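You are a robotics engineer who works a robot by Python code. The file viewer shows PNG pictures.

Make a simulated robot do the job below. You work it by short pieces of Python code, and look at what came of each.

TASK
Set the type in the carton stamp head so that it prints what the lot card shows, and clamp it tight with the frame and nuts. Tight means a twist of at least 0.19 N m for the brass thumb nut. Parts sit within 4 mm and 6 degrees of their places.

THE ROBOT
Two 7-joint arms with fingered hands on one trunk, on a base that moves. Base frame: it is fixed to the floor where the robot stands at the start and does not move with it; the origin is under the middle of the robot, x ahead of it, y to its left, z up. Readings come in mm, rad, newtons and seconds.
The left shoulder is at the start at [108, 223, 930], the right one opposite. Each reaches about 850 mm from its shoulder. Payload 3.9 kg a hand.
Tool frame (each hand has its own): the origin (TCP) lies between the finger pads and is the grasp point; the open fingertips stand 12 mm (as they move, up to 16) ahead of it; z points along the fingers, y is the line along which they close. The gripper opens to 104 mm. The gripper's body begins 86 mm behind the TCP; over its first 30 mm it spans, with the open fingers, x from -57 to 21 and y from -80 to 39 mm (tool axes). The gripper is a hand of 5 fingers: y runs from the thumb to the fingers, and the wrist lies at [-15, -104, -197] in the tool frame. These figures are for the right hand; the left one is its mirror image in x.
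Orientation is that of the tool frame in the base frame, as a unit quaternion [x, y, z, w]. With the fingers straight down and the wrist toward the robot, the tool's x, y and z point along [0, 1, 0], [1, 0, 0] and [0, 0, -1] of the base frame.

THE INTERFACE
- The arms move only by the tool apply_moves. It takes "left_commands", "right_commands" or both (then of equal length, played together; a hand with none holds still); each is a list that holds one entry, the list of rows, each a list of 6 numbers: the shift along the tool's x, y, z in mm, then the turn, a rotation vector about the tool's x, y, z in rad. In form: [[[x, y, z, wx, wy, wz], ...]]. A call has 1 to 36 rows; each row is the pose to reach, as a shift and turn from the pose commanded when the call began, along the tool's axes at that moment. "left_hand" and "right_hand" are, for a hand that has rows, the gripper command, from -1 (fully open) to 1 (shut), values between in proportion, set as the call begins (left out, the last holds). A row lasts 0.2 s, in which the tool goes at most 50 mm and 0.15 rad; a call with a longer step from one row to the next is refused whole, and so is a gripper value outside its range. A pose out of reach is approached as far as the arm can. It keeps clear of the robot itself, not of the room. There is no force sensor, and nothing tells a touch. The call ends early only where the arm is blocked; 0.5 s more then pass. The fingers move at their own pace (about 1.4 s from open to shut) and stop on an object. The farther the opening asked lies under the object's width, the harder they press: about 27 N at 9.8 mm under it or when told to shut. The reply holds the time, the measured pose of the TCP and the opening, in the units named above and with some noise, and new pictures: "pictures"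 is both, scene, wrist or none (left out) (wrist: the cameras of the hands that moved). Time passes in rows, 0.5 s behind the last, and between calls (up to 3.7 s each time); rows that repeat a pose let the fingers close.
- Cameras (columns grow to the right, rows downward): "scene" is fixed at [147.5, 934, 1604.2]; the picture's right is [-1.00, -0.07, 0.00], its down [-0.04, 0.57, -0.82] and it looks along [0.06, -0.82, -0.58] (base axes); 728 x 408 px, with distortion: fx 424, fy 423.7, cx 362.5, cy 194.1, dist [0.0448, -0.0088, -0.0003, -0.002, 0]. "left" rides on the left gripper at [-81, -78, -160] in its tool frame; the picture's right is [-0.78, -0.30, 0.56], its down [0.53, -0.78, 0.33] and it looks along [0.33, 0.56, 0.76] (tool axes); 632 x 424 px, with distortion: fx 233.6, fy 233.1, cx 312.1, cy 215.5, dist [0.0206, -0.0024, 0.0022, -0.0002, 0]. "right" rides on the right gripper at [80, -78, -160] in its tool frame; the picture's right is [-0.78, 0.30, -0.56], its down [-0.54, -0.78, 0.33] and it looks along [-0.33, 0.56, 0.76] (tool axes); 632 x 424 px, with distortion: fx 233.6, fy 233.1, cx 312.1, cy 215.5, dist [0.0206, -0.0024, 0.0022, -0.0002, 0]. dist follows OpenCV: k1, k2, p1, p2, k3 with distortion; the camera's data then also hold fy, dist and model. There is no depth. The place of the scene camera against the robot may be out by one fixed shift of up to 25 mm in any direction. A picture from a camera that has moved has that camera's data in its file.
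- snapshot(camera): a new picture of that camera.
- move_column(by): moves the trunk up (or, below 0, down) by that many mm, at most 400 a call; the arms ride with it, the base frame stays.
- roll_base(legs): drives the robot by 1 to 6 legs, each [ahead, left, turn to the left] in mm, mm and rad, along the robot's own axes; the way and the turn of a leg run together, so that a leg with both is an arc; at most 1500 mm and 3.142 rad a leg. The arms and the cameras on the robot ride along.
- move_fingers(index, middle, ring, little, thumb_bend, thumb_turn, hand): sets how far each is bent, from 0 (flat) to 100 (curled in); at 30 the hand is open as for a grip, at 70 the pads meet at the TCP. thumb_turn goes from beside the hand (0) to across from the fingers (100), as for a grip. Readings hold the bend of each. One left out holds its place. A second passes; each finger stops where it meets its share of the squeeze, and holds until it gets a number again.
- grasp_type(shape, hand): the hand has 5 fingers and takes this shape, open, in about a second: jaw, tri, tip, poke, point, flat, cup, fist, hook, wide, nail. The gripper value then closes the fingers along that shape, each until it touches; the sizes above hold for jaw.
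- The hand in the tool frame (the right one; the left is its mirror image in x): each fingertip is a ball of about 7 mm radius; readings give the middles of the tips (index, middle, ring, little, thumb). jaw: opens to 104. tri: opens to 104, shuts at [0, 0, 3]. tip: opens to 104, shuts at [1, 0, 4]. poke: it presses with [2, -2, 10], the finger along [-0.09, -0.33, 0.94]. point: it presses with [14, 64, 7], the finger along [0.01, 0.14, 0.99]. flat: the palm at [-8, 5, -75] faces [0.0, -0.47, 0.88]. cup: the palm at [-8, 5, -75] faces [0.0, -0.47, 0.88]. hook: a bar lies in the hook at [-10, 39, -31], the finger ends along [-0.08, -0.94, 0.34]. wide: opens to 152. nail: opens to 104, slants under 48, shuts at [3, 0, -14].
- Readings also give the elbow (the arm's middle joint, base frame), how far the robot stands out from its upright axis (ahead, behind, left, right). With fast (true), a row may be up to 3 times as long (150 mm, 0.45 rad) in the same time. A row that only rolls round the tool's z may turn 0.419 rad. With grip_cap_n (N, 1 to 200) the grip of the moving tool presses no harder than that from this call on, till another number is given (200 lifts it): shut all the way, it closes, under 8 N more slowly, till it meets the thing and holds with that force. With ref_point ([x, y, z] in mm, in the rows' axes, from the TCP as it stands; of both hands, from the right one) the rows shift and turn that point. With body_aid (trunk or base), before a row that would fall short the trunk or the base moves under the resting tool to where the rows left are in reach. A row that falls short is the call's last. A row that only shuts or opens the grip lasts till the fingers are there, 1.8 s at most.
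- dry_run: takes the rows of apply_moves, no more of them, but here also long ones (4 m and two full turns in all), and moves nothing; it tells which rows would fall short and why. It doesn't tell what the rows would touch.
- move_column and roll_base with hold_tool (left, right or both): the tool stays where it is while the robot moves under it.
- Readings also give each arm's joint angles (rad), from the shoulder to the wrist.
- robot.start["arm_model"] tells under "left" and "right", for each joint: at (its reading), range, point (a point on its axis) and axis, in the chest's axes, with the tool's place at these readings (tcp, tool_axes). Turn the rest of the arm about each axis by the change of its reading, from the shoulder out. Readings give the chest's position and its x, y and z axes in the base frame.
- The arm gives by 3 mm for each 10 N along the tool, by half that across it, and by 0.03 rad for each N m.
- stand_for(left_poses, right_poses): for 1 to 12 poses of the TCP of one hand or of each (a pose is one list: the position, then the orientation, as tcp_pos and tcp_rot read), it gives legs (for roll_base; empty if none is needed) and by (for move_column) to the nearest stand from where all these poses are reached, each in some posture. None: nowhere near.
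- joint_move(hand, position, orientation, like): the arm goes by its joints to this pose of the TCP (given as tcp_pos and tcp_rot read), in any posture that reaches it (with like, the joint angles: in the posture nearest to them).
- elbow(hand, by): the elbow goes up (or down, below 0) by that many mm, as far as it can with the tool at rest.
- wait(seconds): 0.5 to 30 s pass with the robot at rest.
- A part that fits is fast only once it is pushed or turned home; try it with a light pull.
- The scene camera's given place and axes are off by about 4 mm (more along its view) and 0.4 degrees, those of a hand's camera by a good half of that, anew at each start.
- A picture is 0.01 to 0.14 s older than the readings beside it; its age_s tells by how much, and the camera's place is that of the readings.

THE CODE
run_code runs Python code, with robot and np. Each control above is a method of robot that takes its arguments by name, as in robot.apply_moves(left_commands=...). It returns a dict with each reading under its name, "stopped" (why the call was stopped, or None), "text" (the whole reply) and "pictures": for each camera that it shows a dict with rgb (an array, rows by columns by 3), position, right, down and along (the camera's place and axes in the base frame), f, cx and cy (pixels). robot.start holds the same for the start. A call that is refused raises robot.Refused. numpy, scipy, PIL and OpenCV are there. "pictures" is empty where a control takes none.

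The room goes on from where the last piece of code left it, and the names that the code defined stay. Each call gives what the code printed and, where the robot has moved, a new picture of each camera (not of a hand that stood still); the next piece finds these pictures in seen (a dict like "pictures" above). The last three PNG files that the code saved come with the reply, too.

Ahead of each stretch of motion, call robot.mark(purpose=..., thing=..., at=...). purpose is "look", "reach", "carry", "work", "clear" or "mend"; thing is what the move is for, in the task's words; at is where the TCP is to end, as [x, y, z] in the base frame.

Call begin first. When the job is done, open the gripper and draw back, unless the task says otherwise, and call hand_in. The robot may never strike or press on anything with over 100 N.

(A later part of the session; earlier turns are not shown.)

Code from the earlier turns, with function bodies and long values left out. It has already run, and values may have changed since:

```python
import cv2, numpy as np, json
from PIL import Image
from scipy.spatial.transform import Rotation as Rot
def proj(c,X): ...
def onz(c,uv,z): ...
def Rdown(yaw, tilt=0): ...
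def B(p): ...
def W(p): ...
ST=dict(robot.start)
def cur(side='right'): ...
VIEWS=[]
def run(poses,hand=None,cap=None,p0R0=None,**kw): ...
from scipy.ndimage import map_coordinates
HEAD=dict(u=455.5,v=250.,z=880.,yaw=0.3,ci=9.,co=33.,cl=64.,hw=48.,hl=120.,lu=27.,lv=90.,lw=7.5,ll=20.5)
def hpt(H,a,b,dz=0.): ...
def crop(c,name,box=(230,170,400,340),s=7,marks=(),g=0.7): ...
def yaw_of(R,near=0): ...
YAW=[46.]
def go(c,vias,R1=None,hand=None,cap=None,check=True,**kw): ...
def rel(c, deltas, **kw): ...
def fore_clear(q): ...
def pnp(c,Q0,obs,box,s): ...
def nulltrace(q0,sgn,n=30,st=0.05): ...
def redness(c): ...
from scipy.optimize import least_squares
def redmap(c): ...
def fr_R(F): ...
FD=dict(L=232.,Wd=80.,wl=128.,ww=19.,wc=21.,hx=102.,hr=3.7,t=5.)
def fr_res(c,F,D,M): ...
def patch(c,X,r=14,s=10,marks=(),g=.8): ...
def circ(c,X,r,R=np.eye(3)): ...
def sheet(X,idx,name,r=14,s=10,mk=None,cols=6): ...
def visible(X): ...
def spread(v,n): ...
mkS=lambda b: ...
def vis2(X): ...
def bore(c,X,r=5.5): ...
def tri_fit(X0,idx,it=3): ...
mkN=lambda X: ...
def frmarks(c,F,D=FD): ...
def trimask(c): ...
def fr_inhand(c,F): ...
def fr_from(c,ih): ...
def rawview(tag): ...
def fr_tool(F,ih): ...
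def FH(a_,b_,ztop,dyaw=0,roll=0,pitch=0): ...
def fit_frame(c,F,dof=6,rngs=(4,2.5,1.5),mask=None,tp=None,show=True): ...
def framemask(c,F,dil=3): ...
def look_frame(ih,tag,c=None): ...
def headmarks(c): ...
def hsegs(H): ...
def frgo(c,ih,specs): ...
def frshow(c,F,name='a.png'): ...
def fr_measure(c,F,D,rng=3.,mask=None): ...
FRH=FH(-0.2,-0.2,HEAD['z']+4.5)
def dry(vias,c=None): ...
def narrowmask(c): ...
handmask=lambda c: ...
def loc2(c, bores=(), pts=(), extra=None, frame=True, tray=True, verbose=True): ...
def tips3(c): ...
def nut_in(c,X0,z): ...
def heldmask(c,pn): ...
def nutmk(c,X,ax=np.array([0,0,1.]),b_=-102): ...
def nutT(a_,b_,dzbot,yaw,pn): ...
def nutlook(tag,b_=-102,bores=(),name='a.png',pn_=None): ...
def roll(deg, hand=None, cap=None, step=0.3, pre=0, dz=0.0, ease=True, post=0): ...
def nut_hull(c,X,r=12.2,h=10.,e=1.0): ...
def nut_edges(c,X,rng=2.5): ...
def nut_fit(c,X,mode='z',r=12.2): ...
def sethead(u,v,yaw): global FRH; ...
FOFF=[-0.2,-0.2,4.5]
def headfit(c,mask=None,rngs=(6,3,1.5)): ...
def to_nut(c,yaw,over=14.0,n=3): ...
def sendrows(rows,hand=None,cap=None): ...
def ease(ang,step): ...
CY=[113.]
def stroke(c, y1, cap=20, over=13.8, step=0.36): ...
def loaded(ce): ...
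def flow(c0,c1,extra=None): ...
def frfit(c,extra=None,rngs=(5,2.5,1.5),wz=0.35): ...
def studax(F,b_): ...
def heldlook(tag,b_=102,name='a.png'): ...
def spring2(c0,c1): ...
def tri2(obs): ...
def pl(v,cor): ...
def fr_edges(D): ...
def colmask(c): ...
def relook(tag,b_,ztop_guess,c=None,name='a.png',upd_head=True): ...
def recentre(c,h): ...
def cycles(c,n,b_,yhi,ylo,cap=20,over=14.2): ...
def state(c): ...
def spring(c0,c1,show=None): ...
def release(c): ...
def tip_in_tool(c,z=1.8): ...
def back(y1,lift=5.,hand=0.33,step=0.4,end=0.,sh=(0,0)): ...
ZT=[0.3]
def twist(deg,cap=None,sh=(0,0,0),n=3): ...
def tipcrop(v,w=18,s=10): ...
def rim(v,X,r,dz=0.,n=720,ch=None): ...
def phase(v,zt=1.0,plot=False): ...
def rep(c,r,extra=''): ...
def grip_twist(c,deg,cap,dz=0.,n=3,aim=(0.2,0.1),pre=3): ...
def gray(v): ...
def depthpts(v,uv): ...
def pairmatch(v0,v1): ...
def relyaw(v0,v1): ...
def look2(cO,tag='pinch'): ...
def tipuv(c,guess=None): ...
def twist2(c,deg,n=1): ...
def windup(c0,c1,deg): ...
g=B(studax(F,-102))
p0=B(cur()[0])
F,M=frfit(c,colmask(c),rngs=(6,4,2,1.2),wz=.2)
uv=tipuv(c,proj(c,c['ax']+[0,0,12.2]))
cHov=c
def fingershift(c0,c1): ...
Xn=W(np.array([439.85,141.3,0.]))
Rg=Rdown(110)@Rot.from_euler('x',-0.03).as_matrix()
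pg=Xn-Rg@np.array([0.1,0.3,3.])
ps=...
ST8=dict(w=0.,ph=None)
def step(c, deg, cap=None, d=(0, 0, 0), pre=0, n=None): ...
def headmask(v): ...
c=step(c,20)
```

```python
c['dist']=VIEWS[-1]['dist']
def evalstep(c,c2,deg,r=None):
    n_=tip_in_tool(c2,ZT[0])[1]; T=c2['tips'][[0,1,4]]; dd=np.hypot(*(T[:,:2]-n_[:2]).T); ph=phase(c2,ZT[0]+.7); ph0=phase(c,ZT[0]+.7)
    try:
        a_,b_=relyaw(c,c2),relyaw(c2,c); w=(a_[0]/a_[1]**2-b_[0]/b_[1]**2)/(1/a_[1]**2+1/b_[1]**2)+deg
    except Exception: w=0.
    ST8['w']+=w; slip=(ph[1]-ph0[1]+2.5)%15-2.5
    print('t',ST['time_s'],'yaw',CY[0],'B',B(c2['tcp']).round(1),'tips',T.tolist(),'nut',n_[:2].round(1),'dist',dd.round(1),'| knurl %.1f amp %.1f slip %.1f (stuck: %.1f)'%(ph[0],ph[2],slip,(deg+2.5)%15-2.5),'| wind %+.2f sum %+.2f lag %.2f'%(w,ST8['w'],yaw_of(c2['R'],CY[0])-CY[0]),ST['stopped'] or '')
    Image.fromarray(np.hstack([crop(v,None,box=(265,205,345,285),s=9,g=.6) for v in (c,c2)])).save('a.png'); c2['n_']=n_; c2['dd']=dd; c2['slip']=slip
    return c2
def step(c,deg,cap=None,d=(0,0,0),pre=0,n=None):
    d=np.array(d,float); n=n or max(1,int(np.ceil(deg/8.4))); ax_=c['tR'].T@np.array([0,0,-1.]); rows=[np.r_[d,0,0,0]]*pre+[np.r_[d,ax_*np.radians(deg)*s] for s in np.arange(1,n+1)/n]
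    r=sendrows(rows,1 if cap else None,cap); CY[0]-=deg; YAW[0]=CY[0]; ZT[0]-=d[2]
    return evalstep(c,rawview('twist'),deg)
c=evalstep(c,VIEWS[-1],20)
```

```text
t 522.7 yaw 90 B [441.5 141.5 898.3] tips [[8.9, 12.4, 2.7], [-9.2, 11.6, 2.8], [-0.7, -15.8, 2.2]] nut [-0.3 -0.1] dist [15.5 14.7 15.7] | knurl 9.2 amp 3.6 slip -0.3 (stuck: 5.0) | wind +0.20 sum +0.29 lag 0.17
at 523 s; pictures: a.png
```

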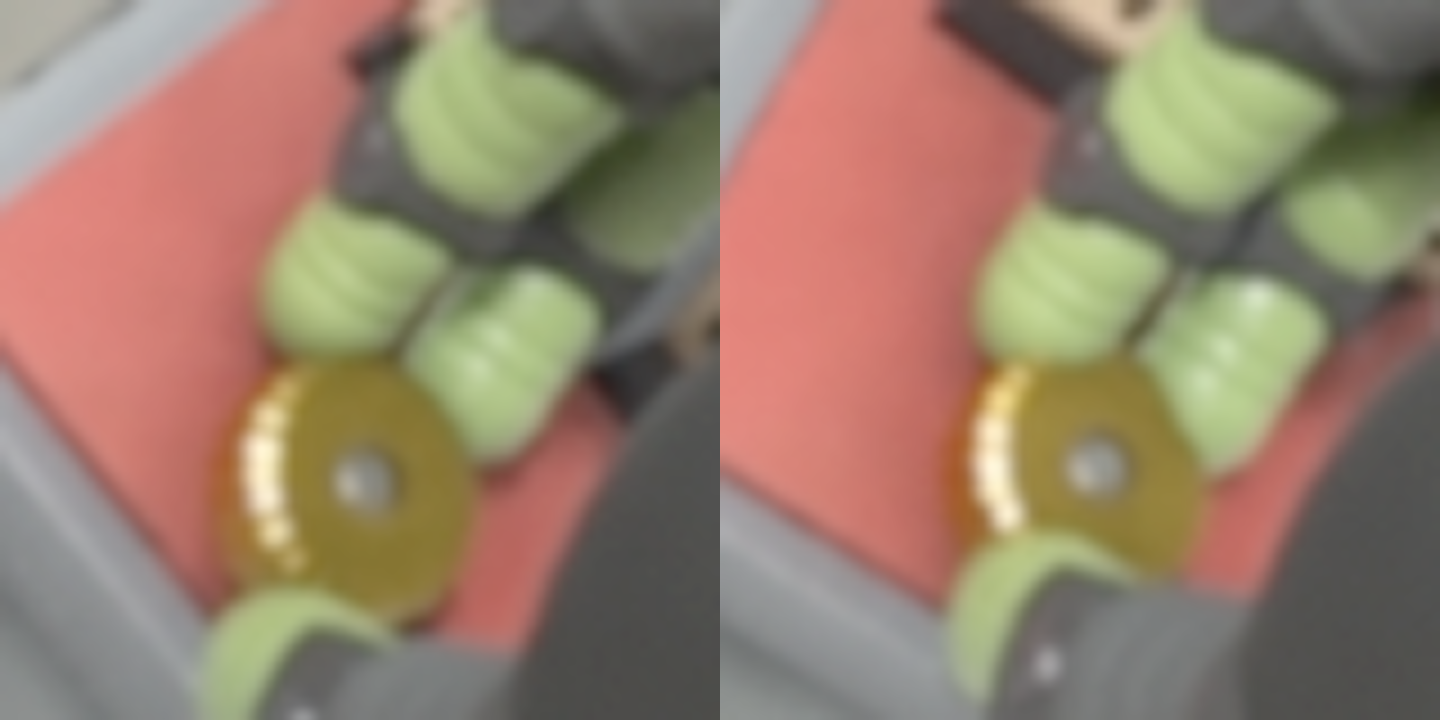

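```python
for k in range(4):
    c=step(c,20,d=(0,0,0.6 if k==0 else 0))
    if c['slip']>2.5 or c['dd'].min()<13.6 or np.hypot(*c['n_'][:2])>3: print('stop'); break
```

```text
t 523.8 yaw 70 B [441.5 141.5 898.3] tips [[8.9, 12.4, 2.7], [-9.0, 12.2, 3.8], [-0.7, -15.8, 2.2]] nut [-0.4 -0.6] dist [16.  15.4 15.3] | knurl 5.0 amp 3.0 slip 0.6 (stuck: 5.0) | wind +0.27 sum +0.56 lag 0.18 
t 524.9 yaw 50 B [441.4 140.6 895.7] tips [[8.3, 9.9, 2.8], [-8.6, 10.7, 3.2], [-1.4, -13.8, 2.2]] nut [-0.3  0.6] dist [12.7 13.1 14.4] | knurl 12.6 amp 3.4 slip -2.3 (stuck: 5.0) | wind +0.13 sum +0.69 lag 0.26 
stop
at 525 s; pictures: scene, right, a.png
```

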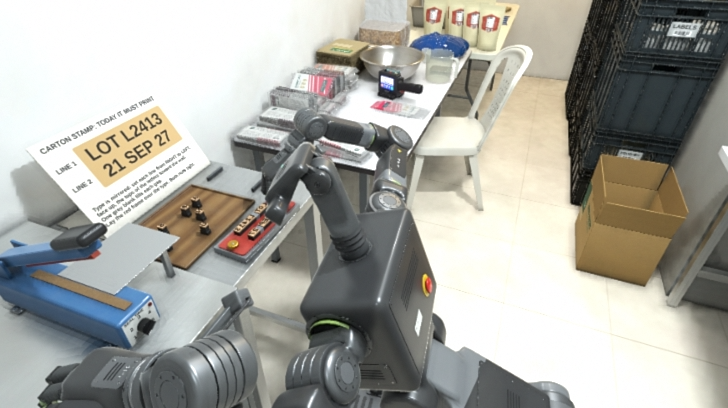

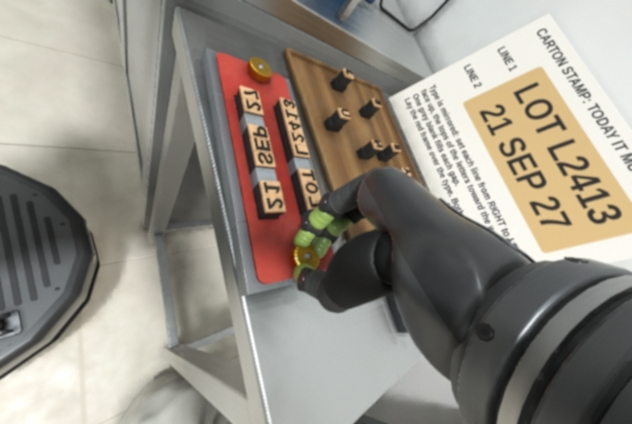

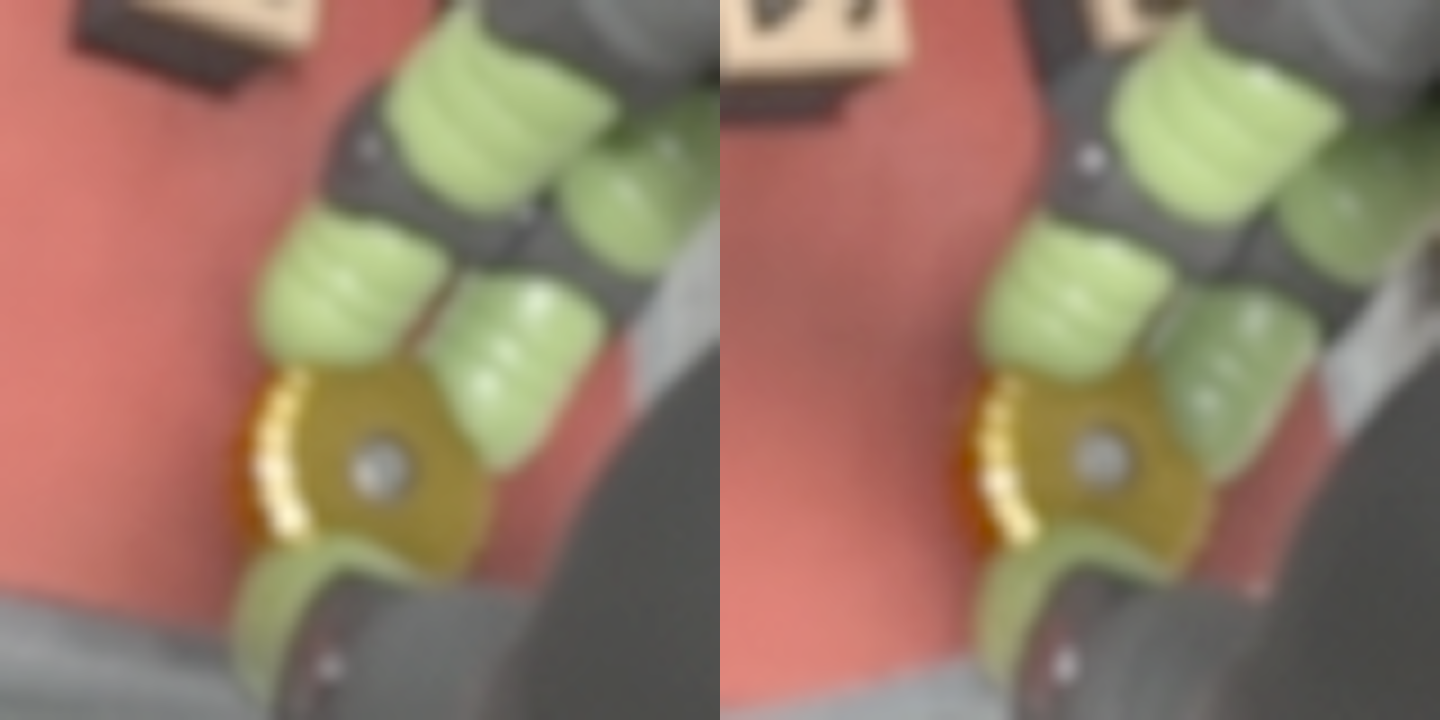

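```python
import inspect
s=robot.snapshot(camera='scene'); Image.fromarray(s['pictures']['scene']['rgb']).resize((1456,816),Image.LANCZOS).save('s.png')
Image.fromarray(c['rgb'].astype(np.uint8)).resize((1264,848),Image.LANCZOS).save('a.png')
crop(c,'b.png',box=(245,185,365,305),s=8,g=.6)
print(robot.start.keys())
print({k:v for k,v in s.items() if k not in('pictures','text')})
```

```text
dict_keys(['stopped', 'text', 'time_s', 'left_tcp_pos', 'left_tcp_rot', 'left_finger_gap', 'left_shape', 'left_bend', 'left_fingertips', 'left_joint angles', 'left_elbow', 'right_tcp_pos', 'right_tcp_rot', 'right_finger_gap', 'right_shape', 'right_bend', 'right_fingertips', 'right_joint angles', 'right_elbow', 'trunk travel left (down, up)', 'robot x, y, heading', 'stands out', 'chest position', 'chest axes', 'pictures', 'arm_model'])
{'stopped': None, 'taken': ''}
at 525 s; pictures: s.png, a.png, b.png
```

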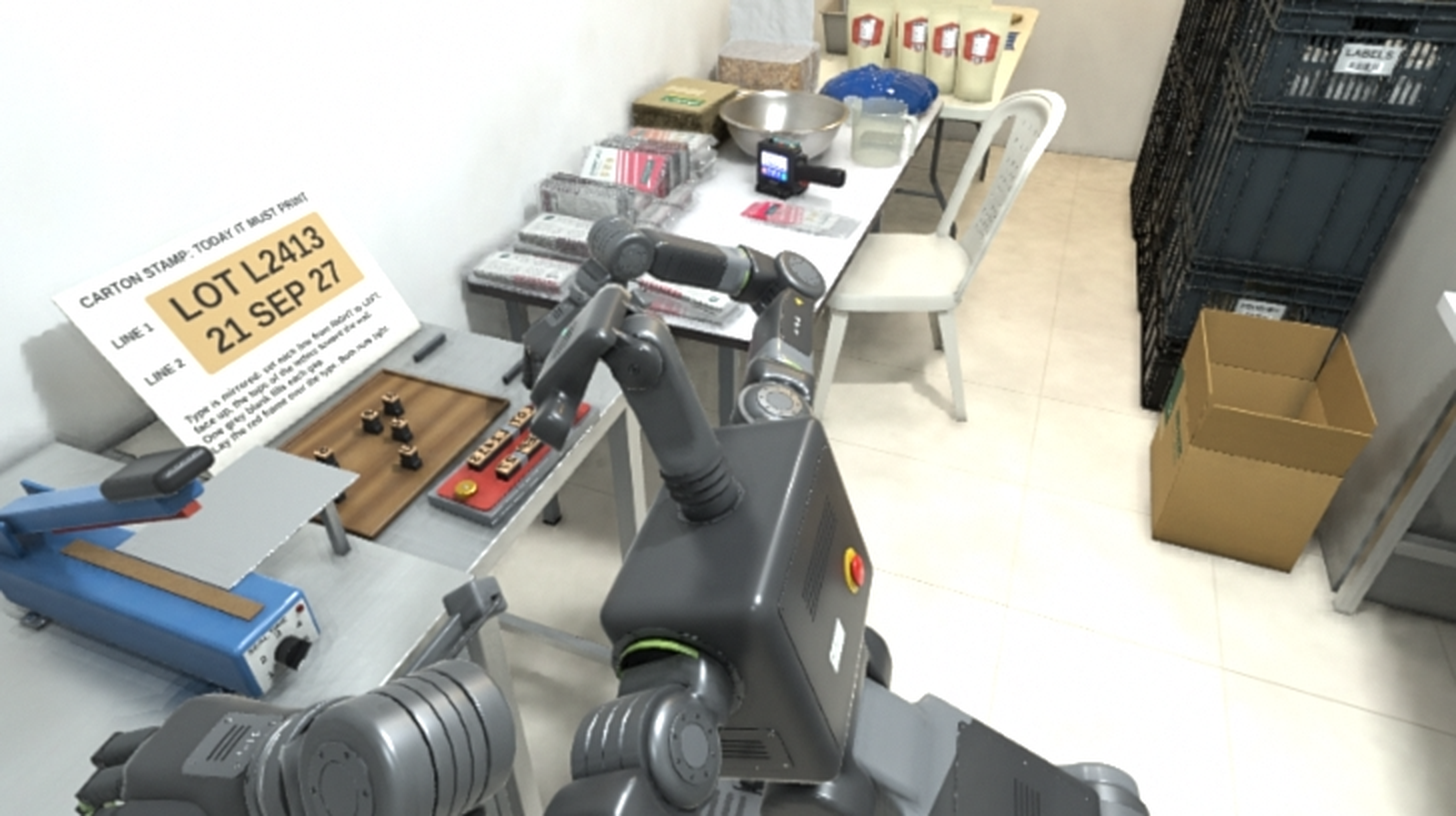

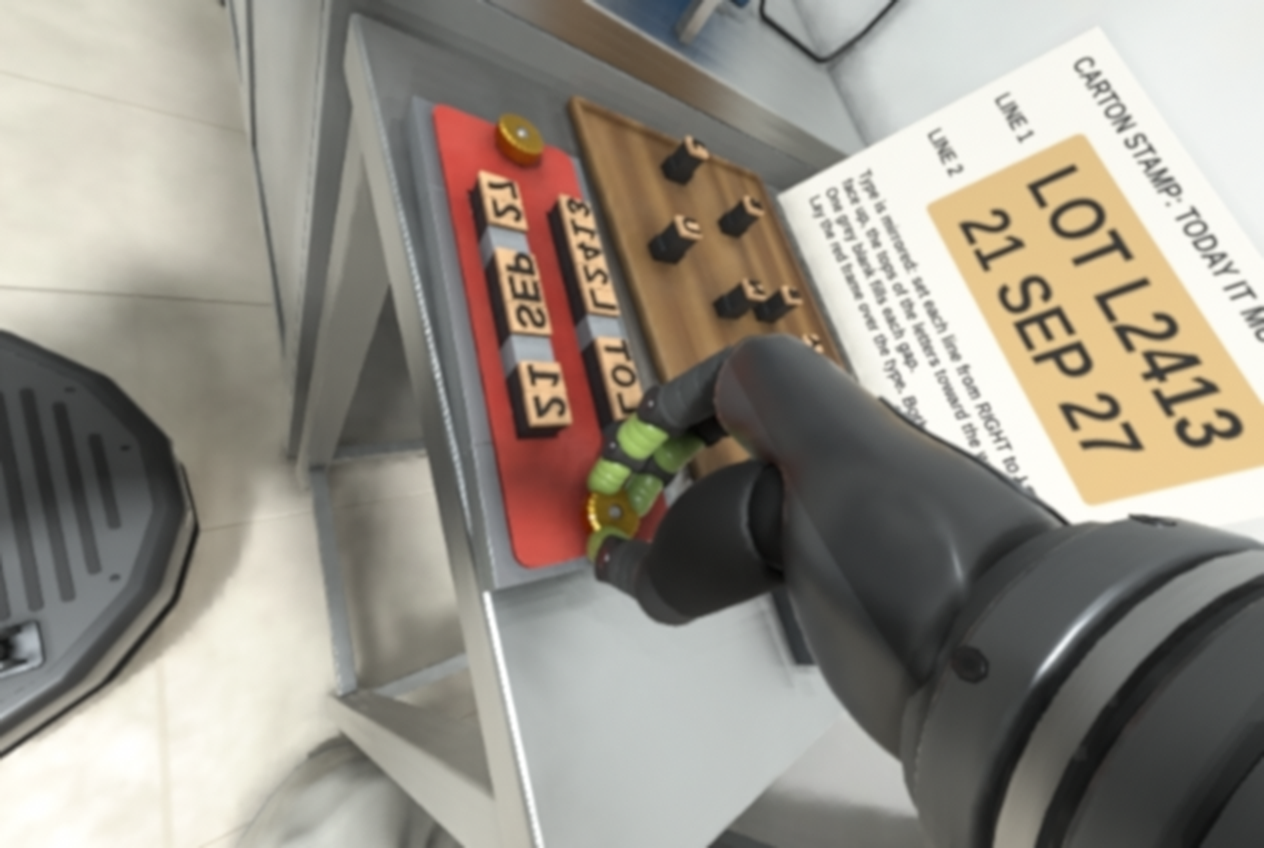

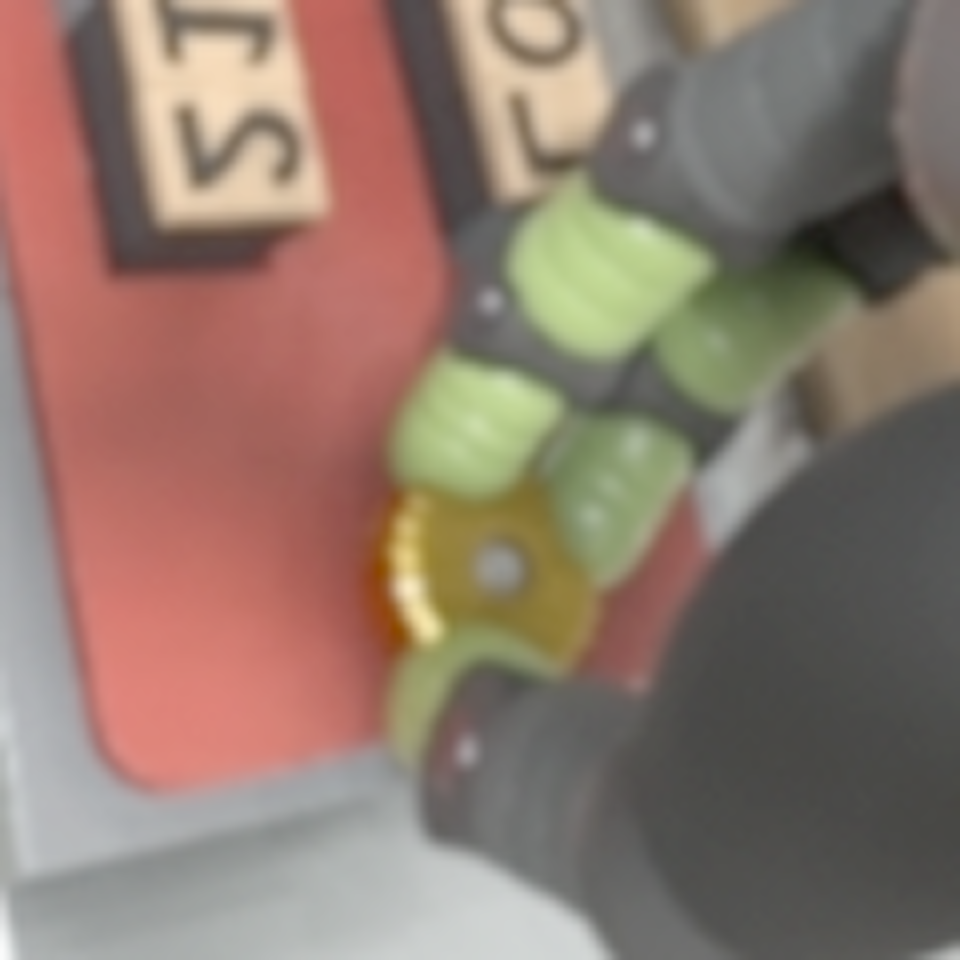

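```python
for v in VIEWS[-9:]:
    print(v['tag'],B(v['tcp']).round(1),'yaw %.1f'%yaw_of(v['R'],60),v['tips'][[0,1,4]].tolist(),v.get('dd',np.zeros(3)).round(1))
print({k:ST[k] for k in ('right_bend','right_finger_gap','right_joint angles','right_elbow')})
c=relook('chk',-102,10.5,c=c,upd_head=False)
print(FRH,FOFF,FD)
```

```text
released [456.  353.1 895.8] yaw 24.8 [[9.4, 24.9, 4.1], [-7.9, 25.4, 3.9], [0.2, -26.5, 3.4]] [0. 0. 0.]
offset open [458.5 357.6 898.3] yaw 24.7 [[9.4, 24.9, 4.1], [-7.9, 25.4, 3.9], [-0.5, -28.5, 3.8]] [0. 0. 0.]
pinch [457.  361.8 895.6] yaw 24.8 [[8.7, 10.1, 1.1], [-9.5, 12.4, 1.6], [5.3, -1.8, -2.6]] [0. 0. 0.]
hover nut R [441.6 140.9 909.9] yaw 109.9 [[8.3, 24.8, 3.5], [-9.2, 24.9, 4.3], [0.5, -25.9, 3.3]] [0. 0. 0.]
at nut R [440.2 141.7 898.4] yaw 109.9 [[8.3, 24.8, 3.5], [-9.2, 24.9, 4.3], [0.5, -25.9, 3.3]] [0. 0. 0.]
twist [441.4 142.7 897.5] yaw 110.1 [[9.0, 14.2, 4.3], [-8.9, 14.3, 4.9], [-0.3, -21.9, 2.3]] [0. 0. 0.]
twist [441.5 141.5 898.3] yaw 90.2 [[8.9, 12.4, 2.7], [-9.2, 11.6, 2.8], [-0.7, -15.8, 2.2]] [15.5 14.7 15.7]
twist [441.5 141.5 898.3] yaw 70.2 [[8.9, 12.4, 2.7], [-9.0, 12.2, 3.8], [-0.7, -15.8, 2.2]] [16.  15.4 15.3]
twist [441.4 140.6 895.7] yaw 50.3 [[8.3, 9.9, 2.8], [-8.6, 10.7, 3.2], [-1.4, -13.8, 2.2]] [12.7 13.1 14.4]
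{'right_bend': [69.0, 67.0, 100.0, 100.0, 63.0, 100.0], 'right_finger_gap': 14.9, 'right_joint angles': [2.19, 1.478, -1.223, 2.236, 1.937, -1.356, 0.101], 'right_elbow': [154.5, -226.5, 949.6]}
frame [446.12 242.5  881.05 -92.88] 47 sd [0.1 0.1 0.1 0.1] | nut top over frame 5.70 (dr 0.00 n 0 e 0.00) off axis [0. 0.] | tool over frame 13.85 nut in tool [-0.18  0.68  8.17] [[8.3, 9.9, 2.8], [-8.6, 10.7, 3.2], [-1.4, -13.8, 2.2]]
[446.751 243.277 882.383 -92.875   0.      0.   ] [-0.2, -0.2, 4.8] {'L': 232.0, 'Wd': 80.0, 'wl': 128.4, 'ww': 19.2, 'wc': 21.0, 'hx': 102.0, 'hr': 3.7, 't': 0.0}
at 525 s; pictures: a.png
```

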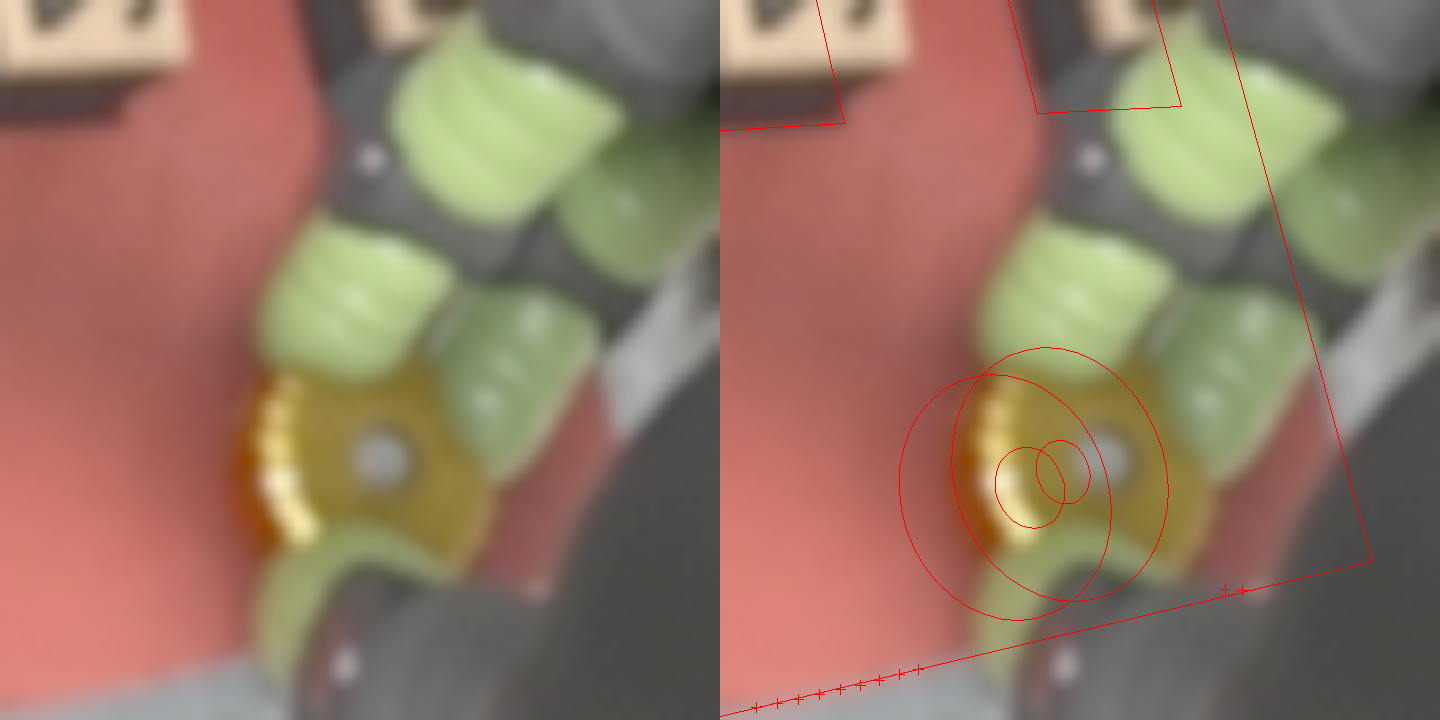

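```python
def ballmarks(v,r=7.0,ztop=None):
    out=[]
    for T in v['tips'][[0,1,4]]:
        X=v['tp']+v['tR']@T; d=X-v['position']; d/=np.linalg.norm(d); a=np.cross(d,[0,0,1.]); a/=np.linalg.norm(a); b=np.cross(d,a)
        th=np.linspace(0,2*np.pi,40); out.append(proj(v,X+r*(np.outer(np.cos(th),a)+np.outer(np.sin(th),b))))
    return out
ims=[]
for v,zt in ((VIEWS[-5],0),(VIEWS[-4],0),(VIEWS[-2],0),(VIEWS[-1],1.4)):
    n_=tip_in_tool(v,zt)[1]; X=v['tp']+v['tR']@(n_+[0,0,.7])
    ims.append(crop(v,None,box=(260,195,350,285),s=7,g=.6,marks=ballmarks(v)+[circ(v,X,12)]))
Image.fromarray(np.vstack([np.hstack(ims[:2]),np.hstack(ims[2:])])).save('a.png')
```

```text
at 525 s; pictures: a.png
```

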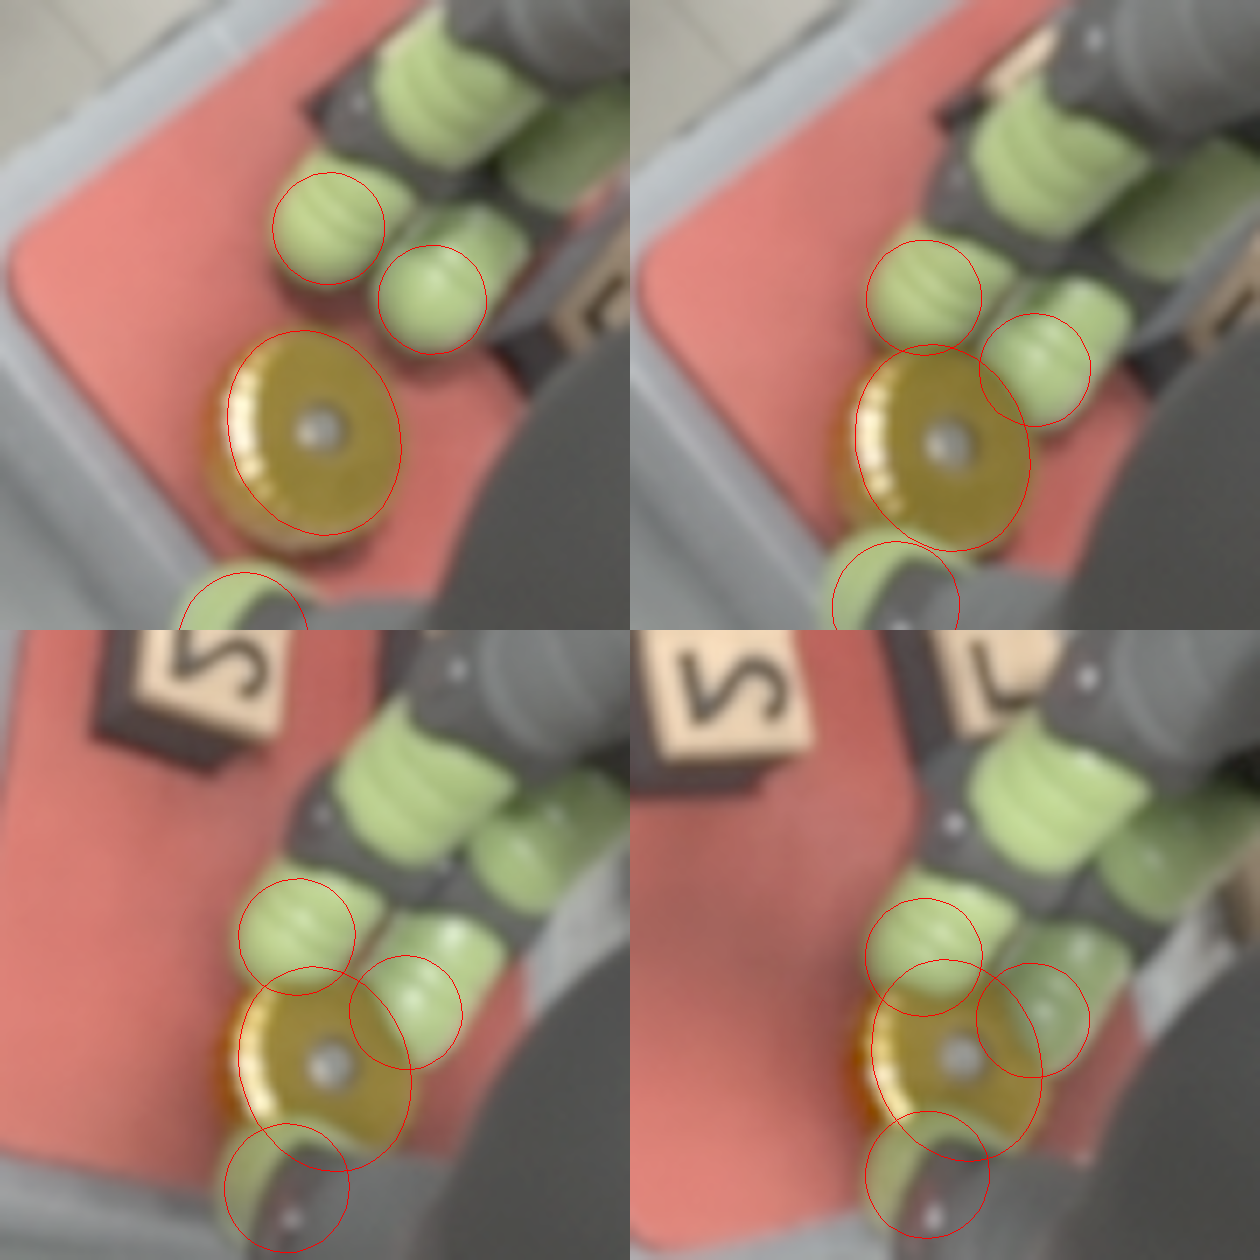

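```python
robot.mark(purpose='work',thing='brass thumb nut',at=[float(x) for x in cur()[0]])
c0=c; c=release(c0); print(phase(c0,2.1),phase(c,2.1)); c=relook('released',-102,16,c=c,upd_head=False)
print(B(c['tR'][:,2]).round(3),B(c['tR'][:,1]).round(3))
```

```text
t 526.5 lag 0.36 [[8.5, 24.5, 4.4], [-8.4, 23.8, 3.8], [-0.3, -26.6, 3.4]]
n 252 near 27 turn deg (u,v,z) [-0.047 -0.005  0.211] TCP shift [ 0.07  0.29 -0.09] sd [0.01 0.01 0.01 0.06 0.08 0.05] mad 0.03 -> twist -0.12 N m
(np.float64(12.574846555089733), np.float64(7.353837834264887), np.float64(3.393174595014374)) (np.float64(9.434577826122457), np.float64(4.064821228053063), np.float64(3.7322952470942288))
frame [446.04 242.51 881.16 -92.94] 45 sd [0.1 0.1 0.1 0.1] | nut top over frame 15.49 (dr -0.90 n 27 e 0.61) off axis [ 0.28 -0.37] | tool over frame 13.70 nut in tool [-0.99  0.31 -1.79] [[8.5, 24.5, 4.4], [-8.4, 23.8, 3.8], [-0.3, -26.6, 3.4]]
[ 0.015  0.02  -1.   ] [0.638 0.77  0.026]
at 526 s; pictures: scene, right, a.png
```

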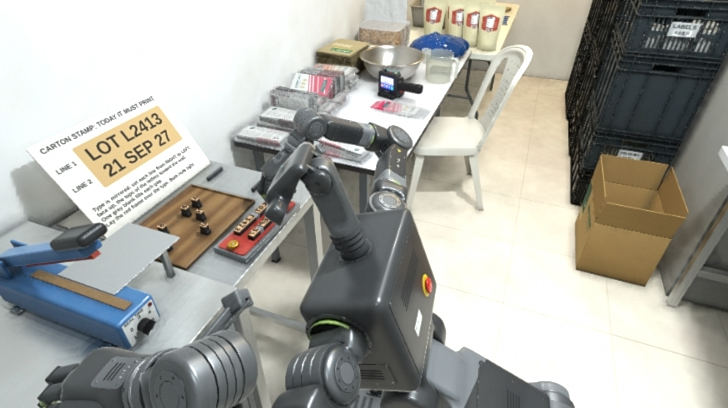

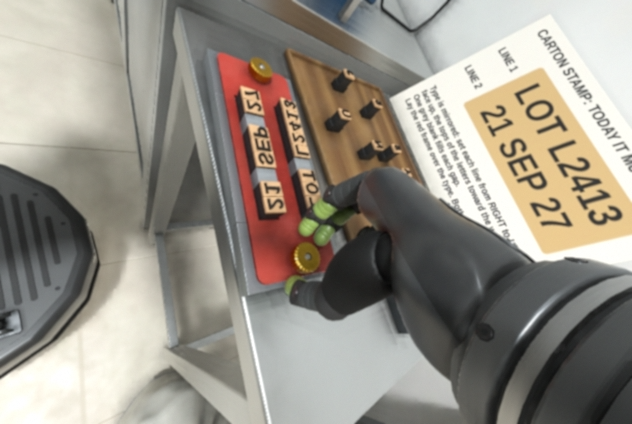

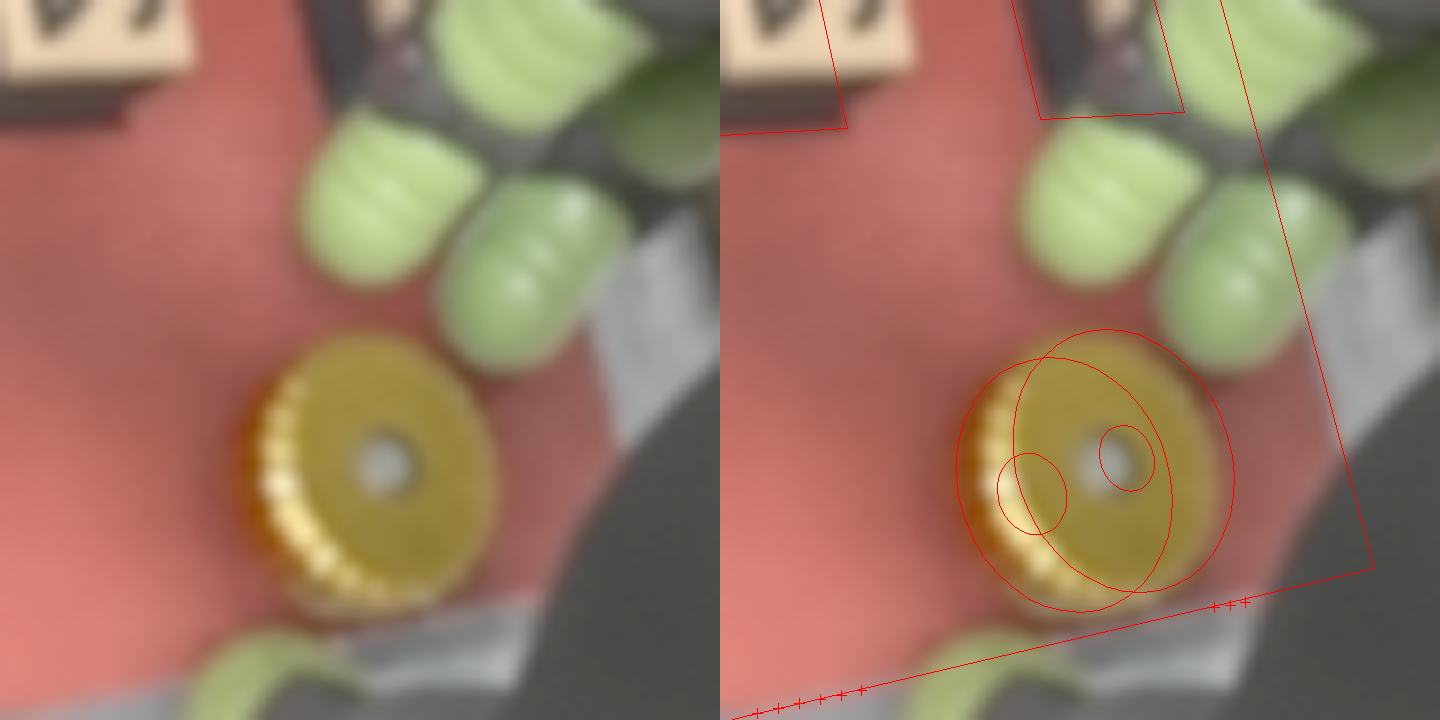

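```python
for i,v in enumerate(VIEWS):
    if 'tips' not in v: continue
    p=B(v['tcp']); T=v['tips']
    if p[2]<915 and (abs(p[1]-145)<25 or abs(p[1]-350)<30) and p[0]<490 and i>len(VIEWS)-170:
        g=(T[0,1]+T[1,1])/2-T[4,1]
        if g<42: print(i,v['tag'][:12],p.round(1),'yaw %.0f'%yaw_of(v['R'],20),'span %.1f'%g,T[[0,1,4]].tolist())
print(len(VIEWS))
```

```text
143 over stud R [461.2 145.9 910. ] yaw 110 span 31.2 [[8.8, 14.4, 3.2], [-9.5, 13.1, 3.2], [0.3, -17.5, 2.5]]
144 on stud R [462.  146.  904.4] yaw 110 span 31.2 [[8.8, 14.4, 3.2], [-9.5, 13.1, 3.2], [0.3, -17.5, 2.5]]
145 on stud R [458.9 145.5 900.6] yaw 110 span 31.2 [[8.8, 14.4, 3.2], [-9.5, 13.1, 3.2], [0.3, -17.5, 2.5]]
146 on stud R [458.8 145.4 900.1] yaw 110 span 31.2 [[8.8, 14.4, 3.2], [-9.5, 13.1, 3.2], [0.3, -17.5, 2.5]]
147 turn R [462.  145.3 897.2] yaw 10 span 30.6 [[9.2, 13.6, 4.6], [-9.5, 13.1, 3.2], [-0.4, -17.3, 3.3]]
148 turn R [461.8 144.8 896.8] yaw -85 span 30.8 [[9.2, 13.8, 3.7], [-9.5, 13.1, 3.2], [-0.4, -17.3, 3.3]]
150 turn R [460.2 145.  896.1] yaw -85 span 30.9 [[8.3, 12.7, 3.6], [-8.9, 15.1, 3.1], [0.8, -17.0, 3.1]]
162 end R [452.1 148.  895.9] yaw -85 span 29.6 [[8.7, 13.9, 3.5], [-9.4, 12.6, 4.2], [0.4, -16.3, 1.6]]
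164 end [452.4 146.7 895.2] yaw -98 span 29.9 [[9.4, 11.2, 4.2], [-8.7, 15.1, 3.4], [0.6, -16.8, 1.9]]
166 end [451.1 147.1 895.6] yaw -98 span 30.9 [[9.7, 12.4, 3.4], [-9.0, 16.3, 4.9], [-0.2, -16.5, 2.9]]
167 now [451.1 147.1 895.6] yaw -98 span 30.9 [[9.7, 12.4, 3.4], [-9.0, 16.3, 4.9], [-0.2, -16.5, 2.9]]
169 end [445.9 145.8 895.8] yaw -85 span 30.2 [[8.9, 10.8, 4.3], [-9.0, 14.7, 4.1], [-2.4, -17.5, 1.9]]
174 hover stud L [459.3 350.2 910. ] yaw 116 span 31.8 [[9.0, 15.0, 4.4], [-8.8, 14.8, 3.6], [0.2, -16.9, 2.3]]
175 on stud L [458.3 347.2 905.9] yaw 116 span 30.1 [[9.2, 13.8, 3.9], [-9.4, 12.7, 2.7], [0.2, -16.9, 2.3]]
176 above stud L [456.9 349.3 908.9] yaw 116 span 30.1 [[9.2, 13.8, 3.9], [-9.4, 12.7, 2.7], [0.2, -16.9, 2.3]]
177 on stud L [457.6 350.2 904.4] yaw 116 span 30.8 [[9.2, 13.8, 3.9], [-9.4, 12.7, 2.7], [0.8, -17.5, 1.9]]
178 end L1 [457.  349.2 897.7] yaw -75 span 30.9 [[8.3, 12.1, 4.1], [-10.0, 13.0, 2.3], [-1.6, -18.3, 3.7]]
180 end [456.3 350.6 897.6] yaw -75 span 31.0 [[8.0, 16.3, 4.2], [-9.8, 12.7, 3.3], [0.1, -16.5, 1.8]]
182 end [459.1 349.9 895.5] yaw -75 span 30.8 [[9.6, 12.8, 4.0], [-9.6, 12.8, 3.0], [-0.9, -18.0, 2.0]]
184 end [459.8 350.8 896.9] yaw -75 span 31.5 [[9.2, 12.4, 4.2], [-8.0, 14.3, 3.1], [-1.1, -18.1, 2.1]]
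186 end [461.7 351.6 897.5] yaw -75 span 30.3 [[8.3, 13.2, 4.6], [-9.2, 13.7, 3.8], [-0.7, -16.9, 1.4]]
188 end [460.1 351.3 897.2] yaw -75 span 31.0 [[8.6, 15.3, 3.5], [-10.4, 14.0, 4.1], [-0.1, -16.4, 2.6]]
190 end [461.6 350.7 895.7] yaw -75 span -0.7 [[4.9, -2.0, 1.8], [-10.0, 2.2, 1.0], [-1.0, 0.8, -1.7]]
193 slid L [459.9 350.7 895.7] yaw 15 span 30.7 [[9.0, 13.6, 4.9], [-8.5, 12.2, 3.2], [-0.2, -17.8, 3.2]]
194 twist [460.  350.6 895.3] yaw -3 span 30.6 [[10.1, 13.0, 4.0], [-9.4, 12.5, 3.2], [-0.2, -17.8, 3.0]]
195 twist [459.3 350.9 896.5] yaw -39 span 31.4 [[9.7, 12.3, 4.1], [-9.3, 12.9, 3.3], [-1.3, -18.8, 2.8]]
196 twist [459.4 351.  896.4] yaw -75 span 30.2 [[9.7, 12.3, 4.1], [-9.3, 12.9, 3.3], [-2.2, -17.6, 3.0]]
199 twist [457.8 350.  895.9] yaw 15 span 31.2 [[8.4, 14.9, 2.6], [-7.8, 13.9, 3.7], [0.0, -16.8, 1.9]]
200 twist [458.4 350.1 895.8] yaw -15 span 31.1 [[7.8, 14.1, 2.7], [-7.8, 13.9, 3.1], [-1.2, -17.1, 1.8]]
201 twist [459.6 350.2 896.6] yaw -45 span 31.1 [[7.8, 14.1, 2.7], [-7.8, 13.9, 3.1], [-1.2, -17.1, 1.8]]
202 twist [459.8 350.3 896.5] yaw -75 span 28.4 [[9.0, 13.6, 3.1], [-10.5, 13.5, 2.6], [0.4, -14.8, 2.2]]
205 twist [460.1 351.2 895.5] yaw 25 span 31.2 [[9.3, 13.9, 4.0], [-9.5, 15.0, 3.1], [-2.6, -16.8, 2.7]]
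206 twist [460.4 350.6 894.4] yaw -25 span 23.0 [[9.7, 9.3, 3.1], [-8.7, 13.5, 3.5], [3.6, -11.6, 1.8]]
209 twist [459.  348.9 895.4] yaw 50 span 39.3 [[8.2, 16.3, 4.2], [-7.0, 23.3, 4.7], [-0.1, -19.5, 3.2]]
210 twist [459.4 348.1 894.4] yaw 40 span 31.4 [[9.0, 16.1, 4.2], [-8.9, 17.1, 2.4], [-1.0, -14.8, 2.2]]
211 twist [457.1 348.1 895.3] yaw 33 span 32.1 [[8.6, 14.7, 2.7], [-10.3, 17.9, 0.9], [-3.5, -15.8, 2.2]]
212 twist [456.9 348.2 895.4] yaw 27 span 30.2 [[8.6, 14.7, 2.7], [-10.3, 17.9, 0.9], [-5.1, -13.9, 1.9]]
214 twist [461.  351.  894.4] yaw 7 span 31.5 [[8.2, 14.8, 2.5], [-9.3, 17.9, 3.0], [-3.4, -15.1, 2.3]]
215 twist [461.6 349.8 895. ] yaw -1 span 31.8 [[8.2, 14.8, 2.5], [-9.3, 17.9, 3.0], [-1.8, -15.4, 1.1]]
216 twist [461.8 350.2 894.9] yaw -11 span 31.6 [[8.2, 14.8, 2.5], [-9.3, 17.9, 3.0], [-1.5, -15.2, 1.4]]
217 twist [462.1 350.  894.9] yaw -17 span 32.0 [[8.2, 15.8, 3.2], [-9.3, 17.9, 3.0], [-1.5, -15.2, 1.4]]
218 twist [462.5 347.4 895.7] yaw -37 span 7.4 [[6.9, 9.6, 2.4], [-8.2, 9.2, 0.1], [9.5, 2.0, -4.5]]
221 slid L [456.7 346.9 895.4] yaw 47 span 24.1 [[8.4, 11.5, 3.4], [-8.8, 12.6, 3.9], [1.4, -12.0, 2.2]]
223 twist [460.1 347.4 894.9] yaw 27 span 24.9 [[9.5, 14.2, 4.2], [-10.2, 11.6, 3.5], [-3.3, -12.0, 1.8]]
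226 pinch [457.3 357.1 897.8] yaw 27 span 38.0 [[9.1, 22.9, 4.0], [-10.5, 15.6, 0.4], [0.9, -18.7, 4.3]]
227 pinch [458.5 357.4 898.2] yaw 15 span 39.9 [[9.1, 22.9, 4.0], [-11.2, 14.3, 0.7], [0.5, -21.3, 5.0]]
230 twist [456.6 352.6 896.1] yaw 25 span 20.8 [[9.3, 12.2, 3.2], [-9.8, 12.6, 3.0], [-5.5, -8.4, 1.1]]
233 pinch [457.  361.8 895.6] yaw 25 span 13.1 [[8.7, 10.1, 1.1], [-9.5, 12.4, 1.6], [5.3, -1.8, -2.6]]
236 twist [441.4 142.7 897.5] yaw 110 span 36.1 [[9.0, 14.2, 4.3], [-8.9, 14.3, 4.9], [-0.3, -21.9, 2.3]]
237 twist [441.5 141.5 898.3] yaw 90 span 27.8 [[8.9, 12.4, 2.7], [-9.2, 11.6, 2.8], [-0.7, -15.8, 2.2]]
238 twist [441.5 141.5 898.3] yaw 70 span 28.1 [[8.9, 12.4, 2.7], [-9.0, 12.2, 3.8], [-0.7, -15.8, 2.2]]
239 twist [441.4 140.6 895.7] yaw 50 span 24.1 [[8.3, 9.9, 2.8], [-8.6, 10.7, 3.2], [-1.4, -13.8, 2.2]]
241
at 526 s; pictures: none, as the robot has not moved
```

```python
ZT[0]=1.3; uv,n_=tip_in_tool(c,ZT[0]); print(n_)
d=np.r_[n_[:2]-np.array([-1.2,0.5]),1.2]; d[:2][abs(d[:2])<0.35]=0; print(d)
ST8['w']=0; cO=c
c=step(c,10,cap=20,d=d,pre=5)
```

```text
[-0.76  0.09  1.3 ]
[ 0.44 -0.41  1.2 ]
t 528.6 yaw 40 B [439.7 143.6 897. ] tips [[6.9, 3.1, 1.8], [-7.5, 11.2, 5.2], [7.2, -2.9, -0.8]] nut [ 2.7 -1.5] dist [ 6.2 16.3  4.7] | knurl 4.4 amp 0.3 slip 5.0 (stuck: 10.0) | wind +0.04 sum +0.04 lag 0.17
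at 529 s; pictures: scene, right, a.png
```

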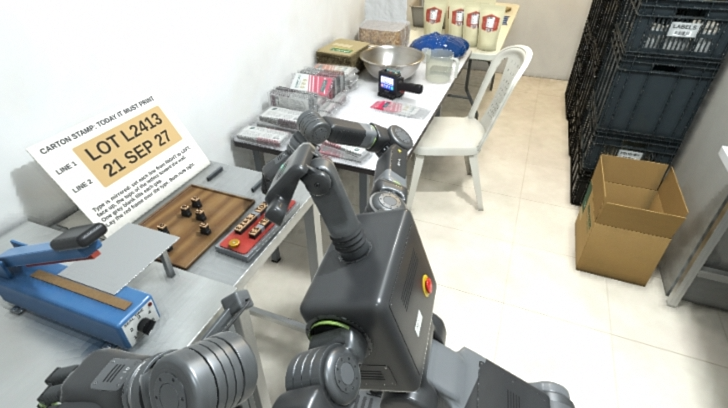

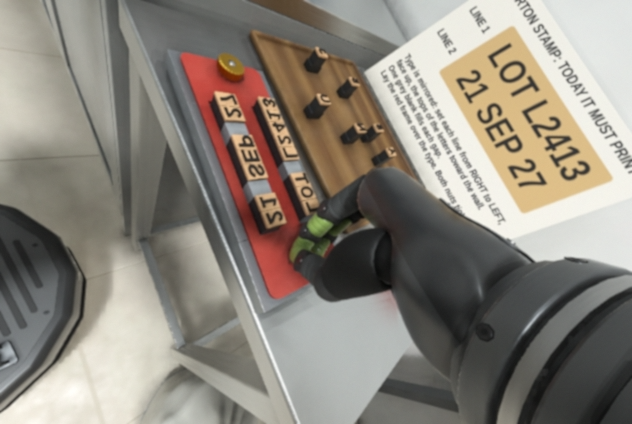

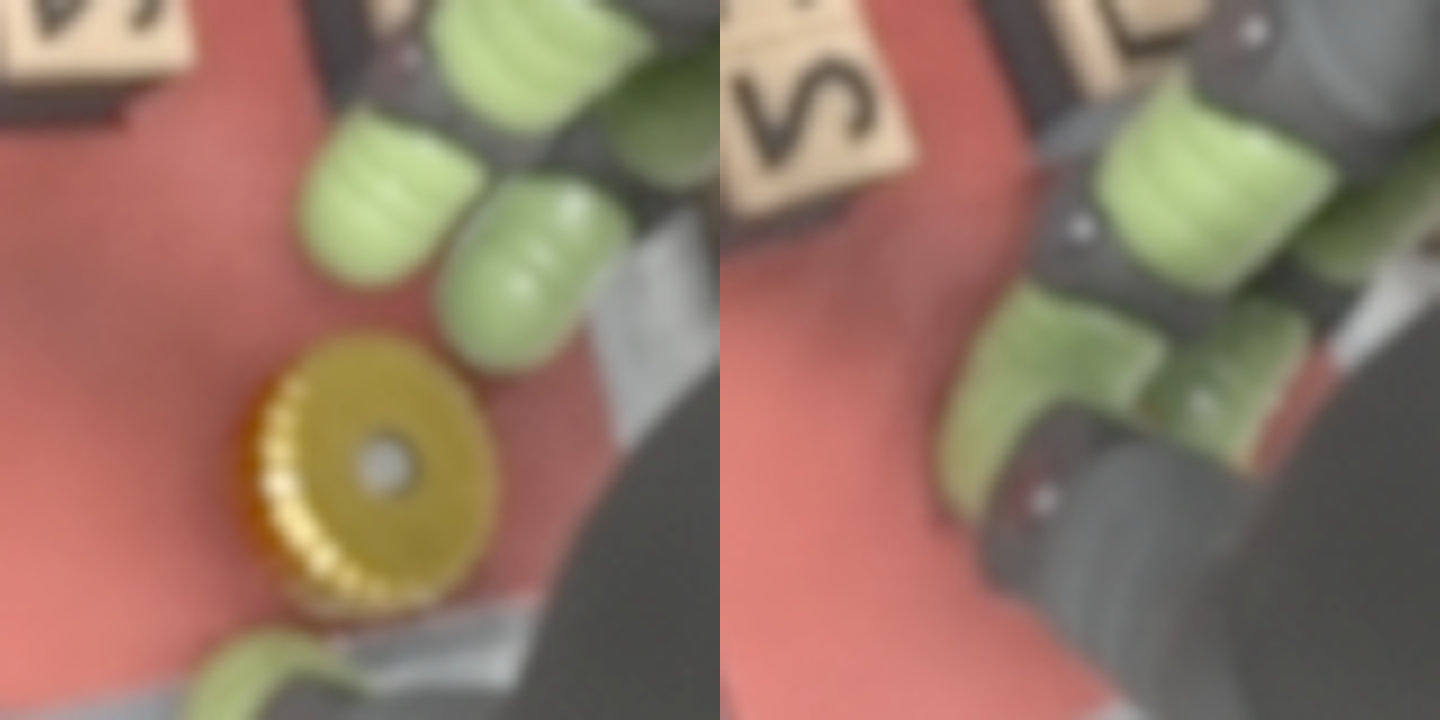

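```python
best=[]
for du,dv,dy in [(0,0,0),(6,-3,3),(10,-3,4),(14,-3,6),(8,0,4),(4,-6,2)]:
    sethead(446.3+du,242.7+dv,-2.9+dy)
    try:
        out=frfit(c,colmask(c),(8,5,3,2,1.2),0.3); print((du,dv,dy),out if not isinstance(out,tuple) else out[0])
    except Exception as e: print(e)
Image.fromarray(c['rgb'].astype(np.uint8)).resize((1264,848),Image.LANCZOS).save('b.png')
```

```text
frame [447.23 238.55 882.59 -92.33] 48 sd [0.09 0.06 0.08 0.05] rms 0.12
(0, 0, 0) [447.234 238.55  882.595 -92.326   0.      0.   ]
frame [447.22 238.55 882.6  -92.33] 56 sd [0.07 0.06 0.08 0.05] rms 0.11
(6, -3, 3) [447.223 238.55  882.595 -92.328   0.      0.   ]
frame [447.21 238.55 882.6  -92.33] 63 sd [0.07 0.06 0.08 0.04] rms 0.10
(10, -3, 4) [447.211 238.551 882.596 -92.328   0.      0.   ]
frame [447.21 238.55 882.6  -92.33] 64 sd [0.06 0.06 0.08 0.04] rms 0.10
(14, -3, 6) [447.211 238.551 882.596 -92.327   0.      0.   ]
frame [447.21 238.55 882.6  -92.33] 59 sd [0.07 0.06 0.08 0.05] rms 0.11
(8, 0, 4) [447.21  238.551 882.596 -92.327   0.      0.   ]
frame [447.22 238.55 882.6  -92.34] 52 sd [0.08 0.06 0.08 0.05] rms 0.12
(4, -6, 2) [447.224 238.545 882.602 -92.338   0.      0.   ]
at 529 s; pictures: b.png
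```

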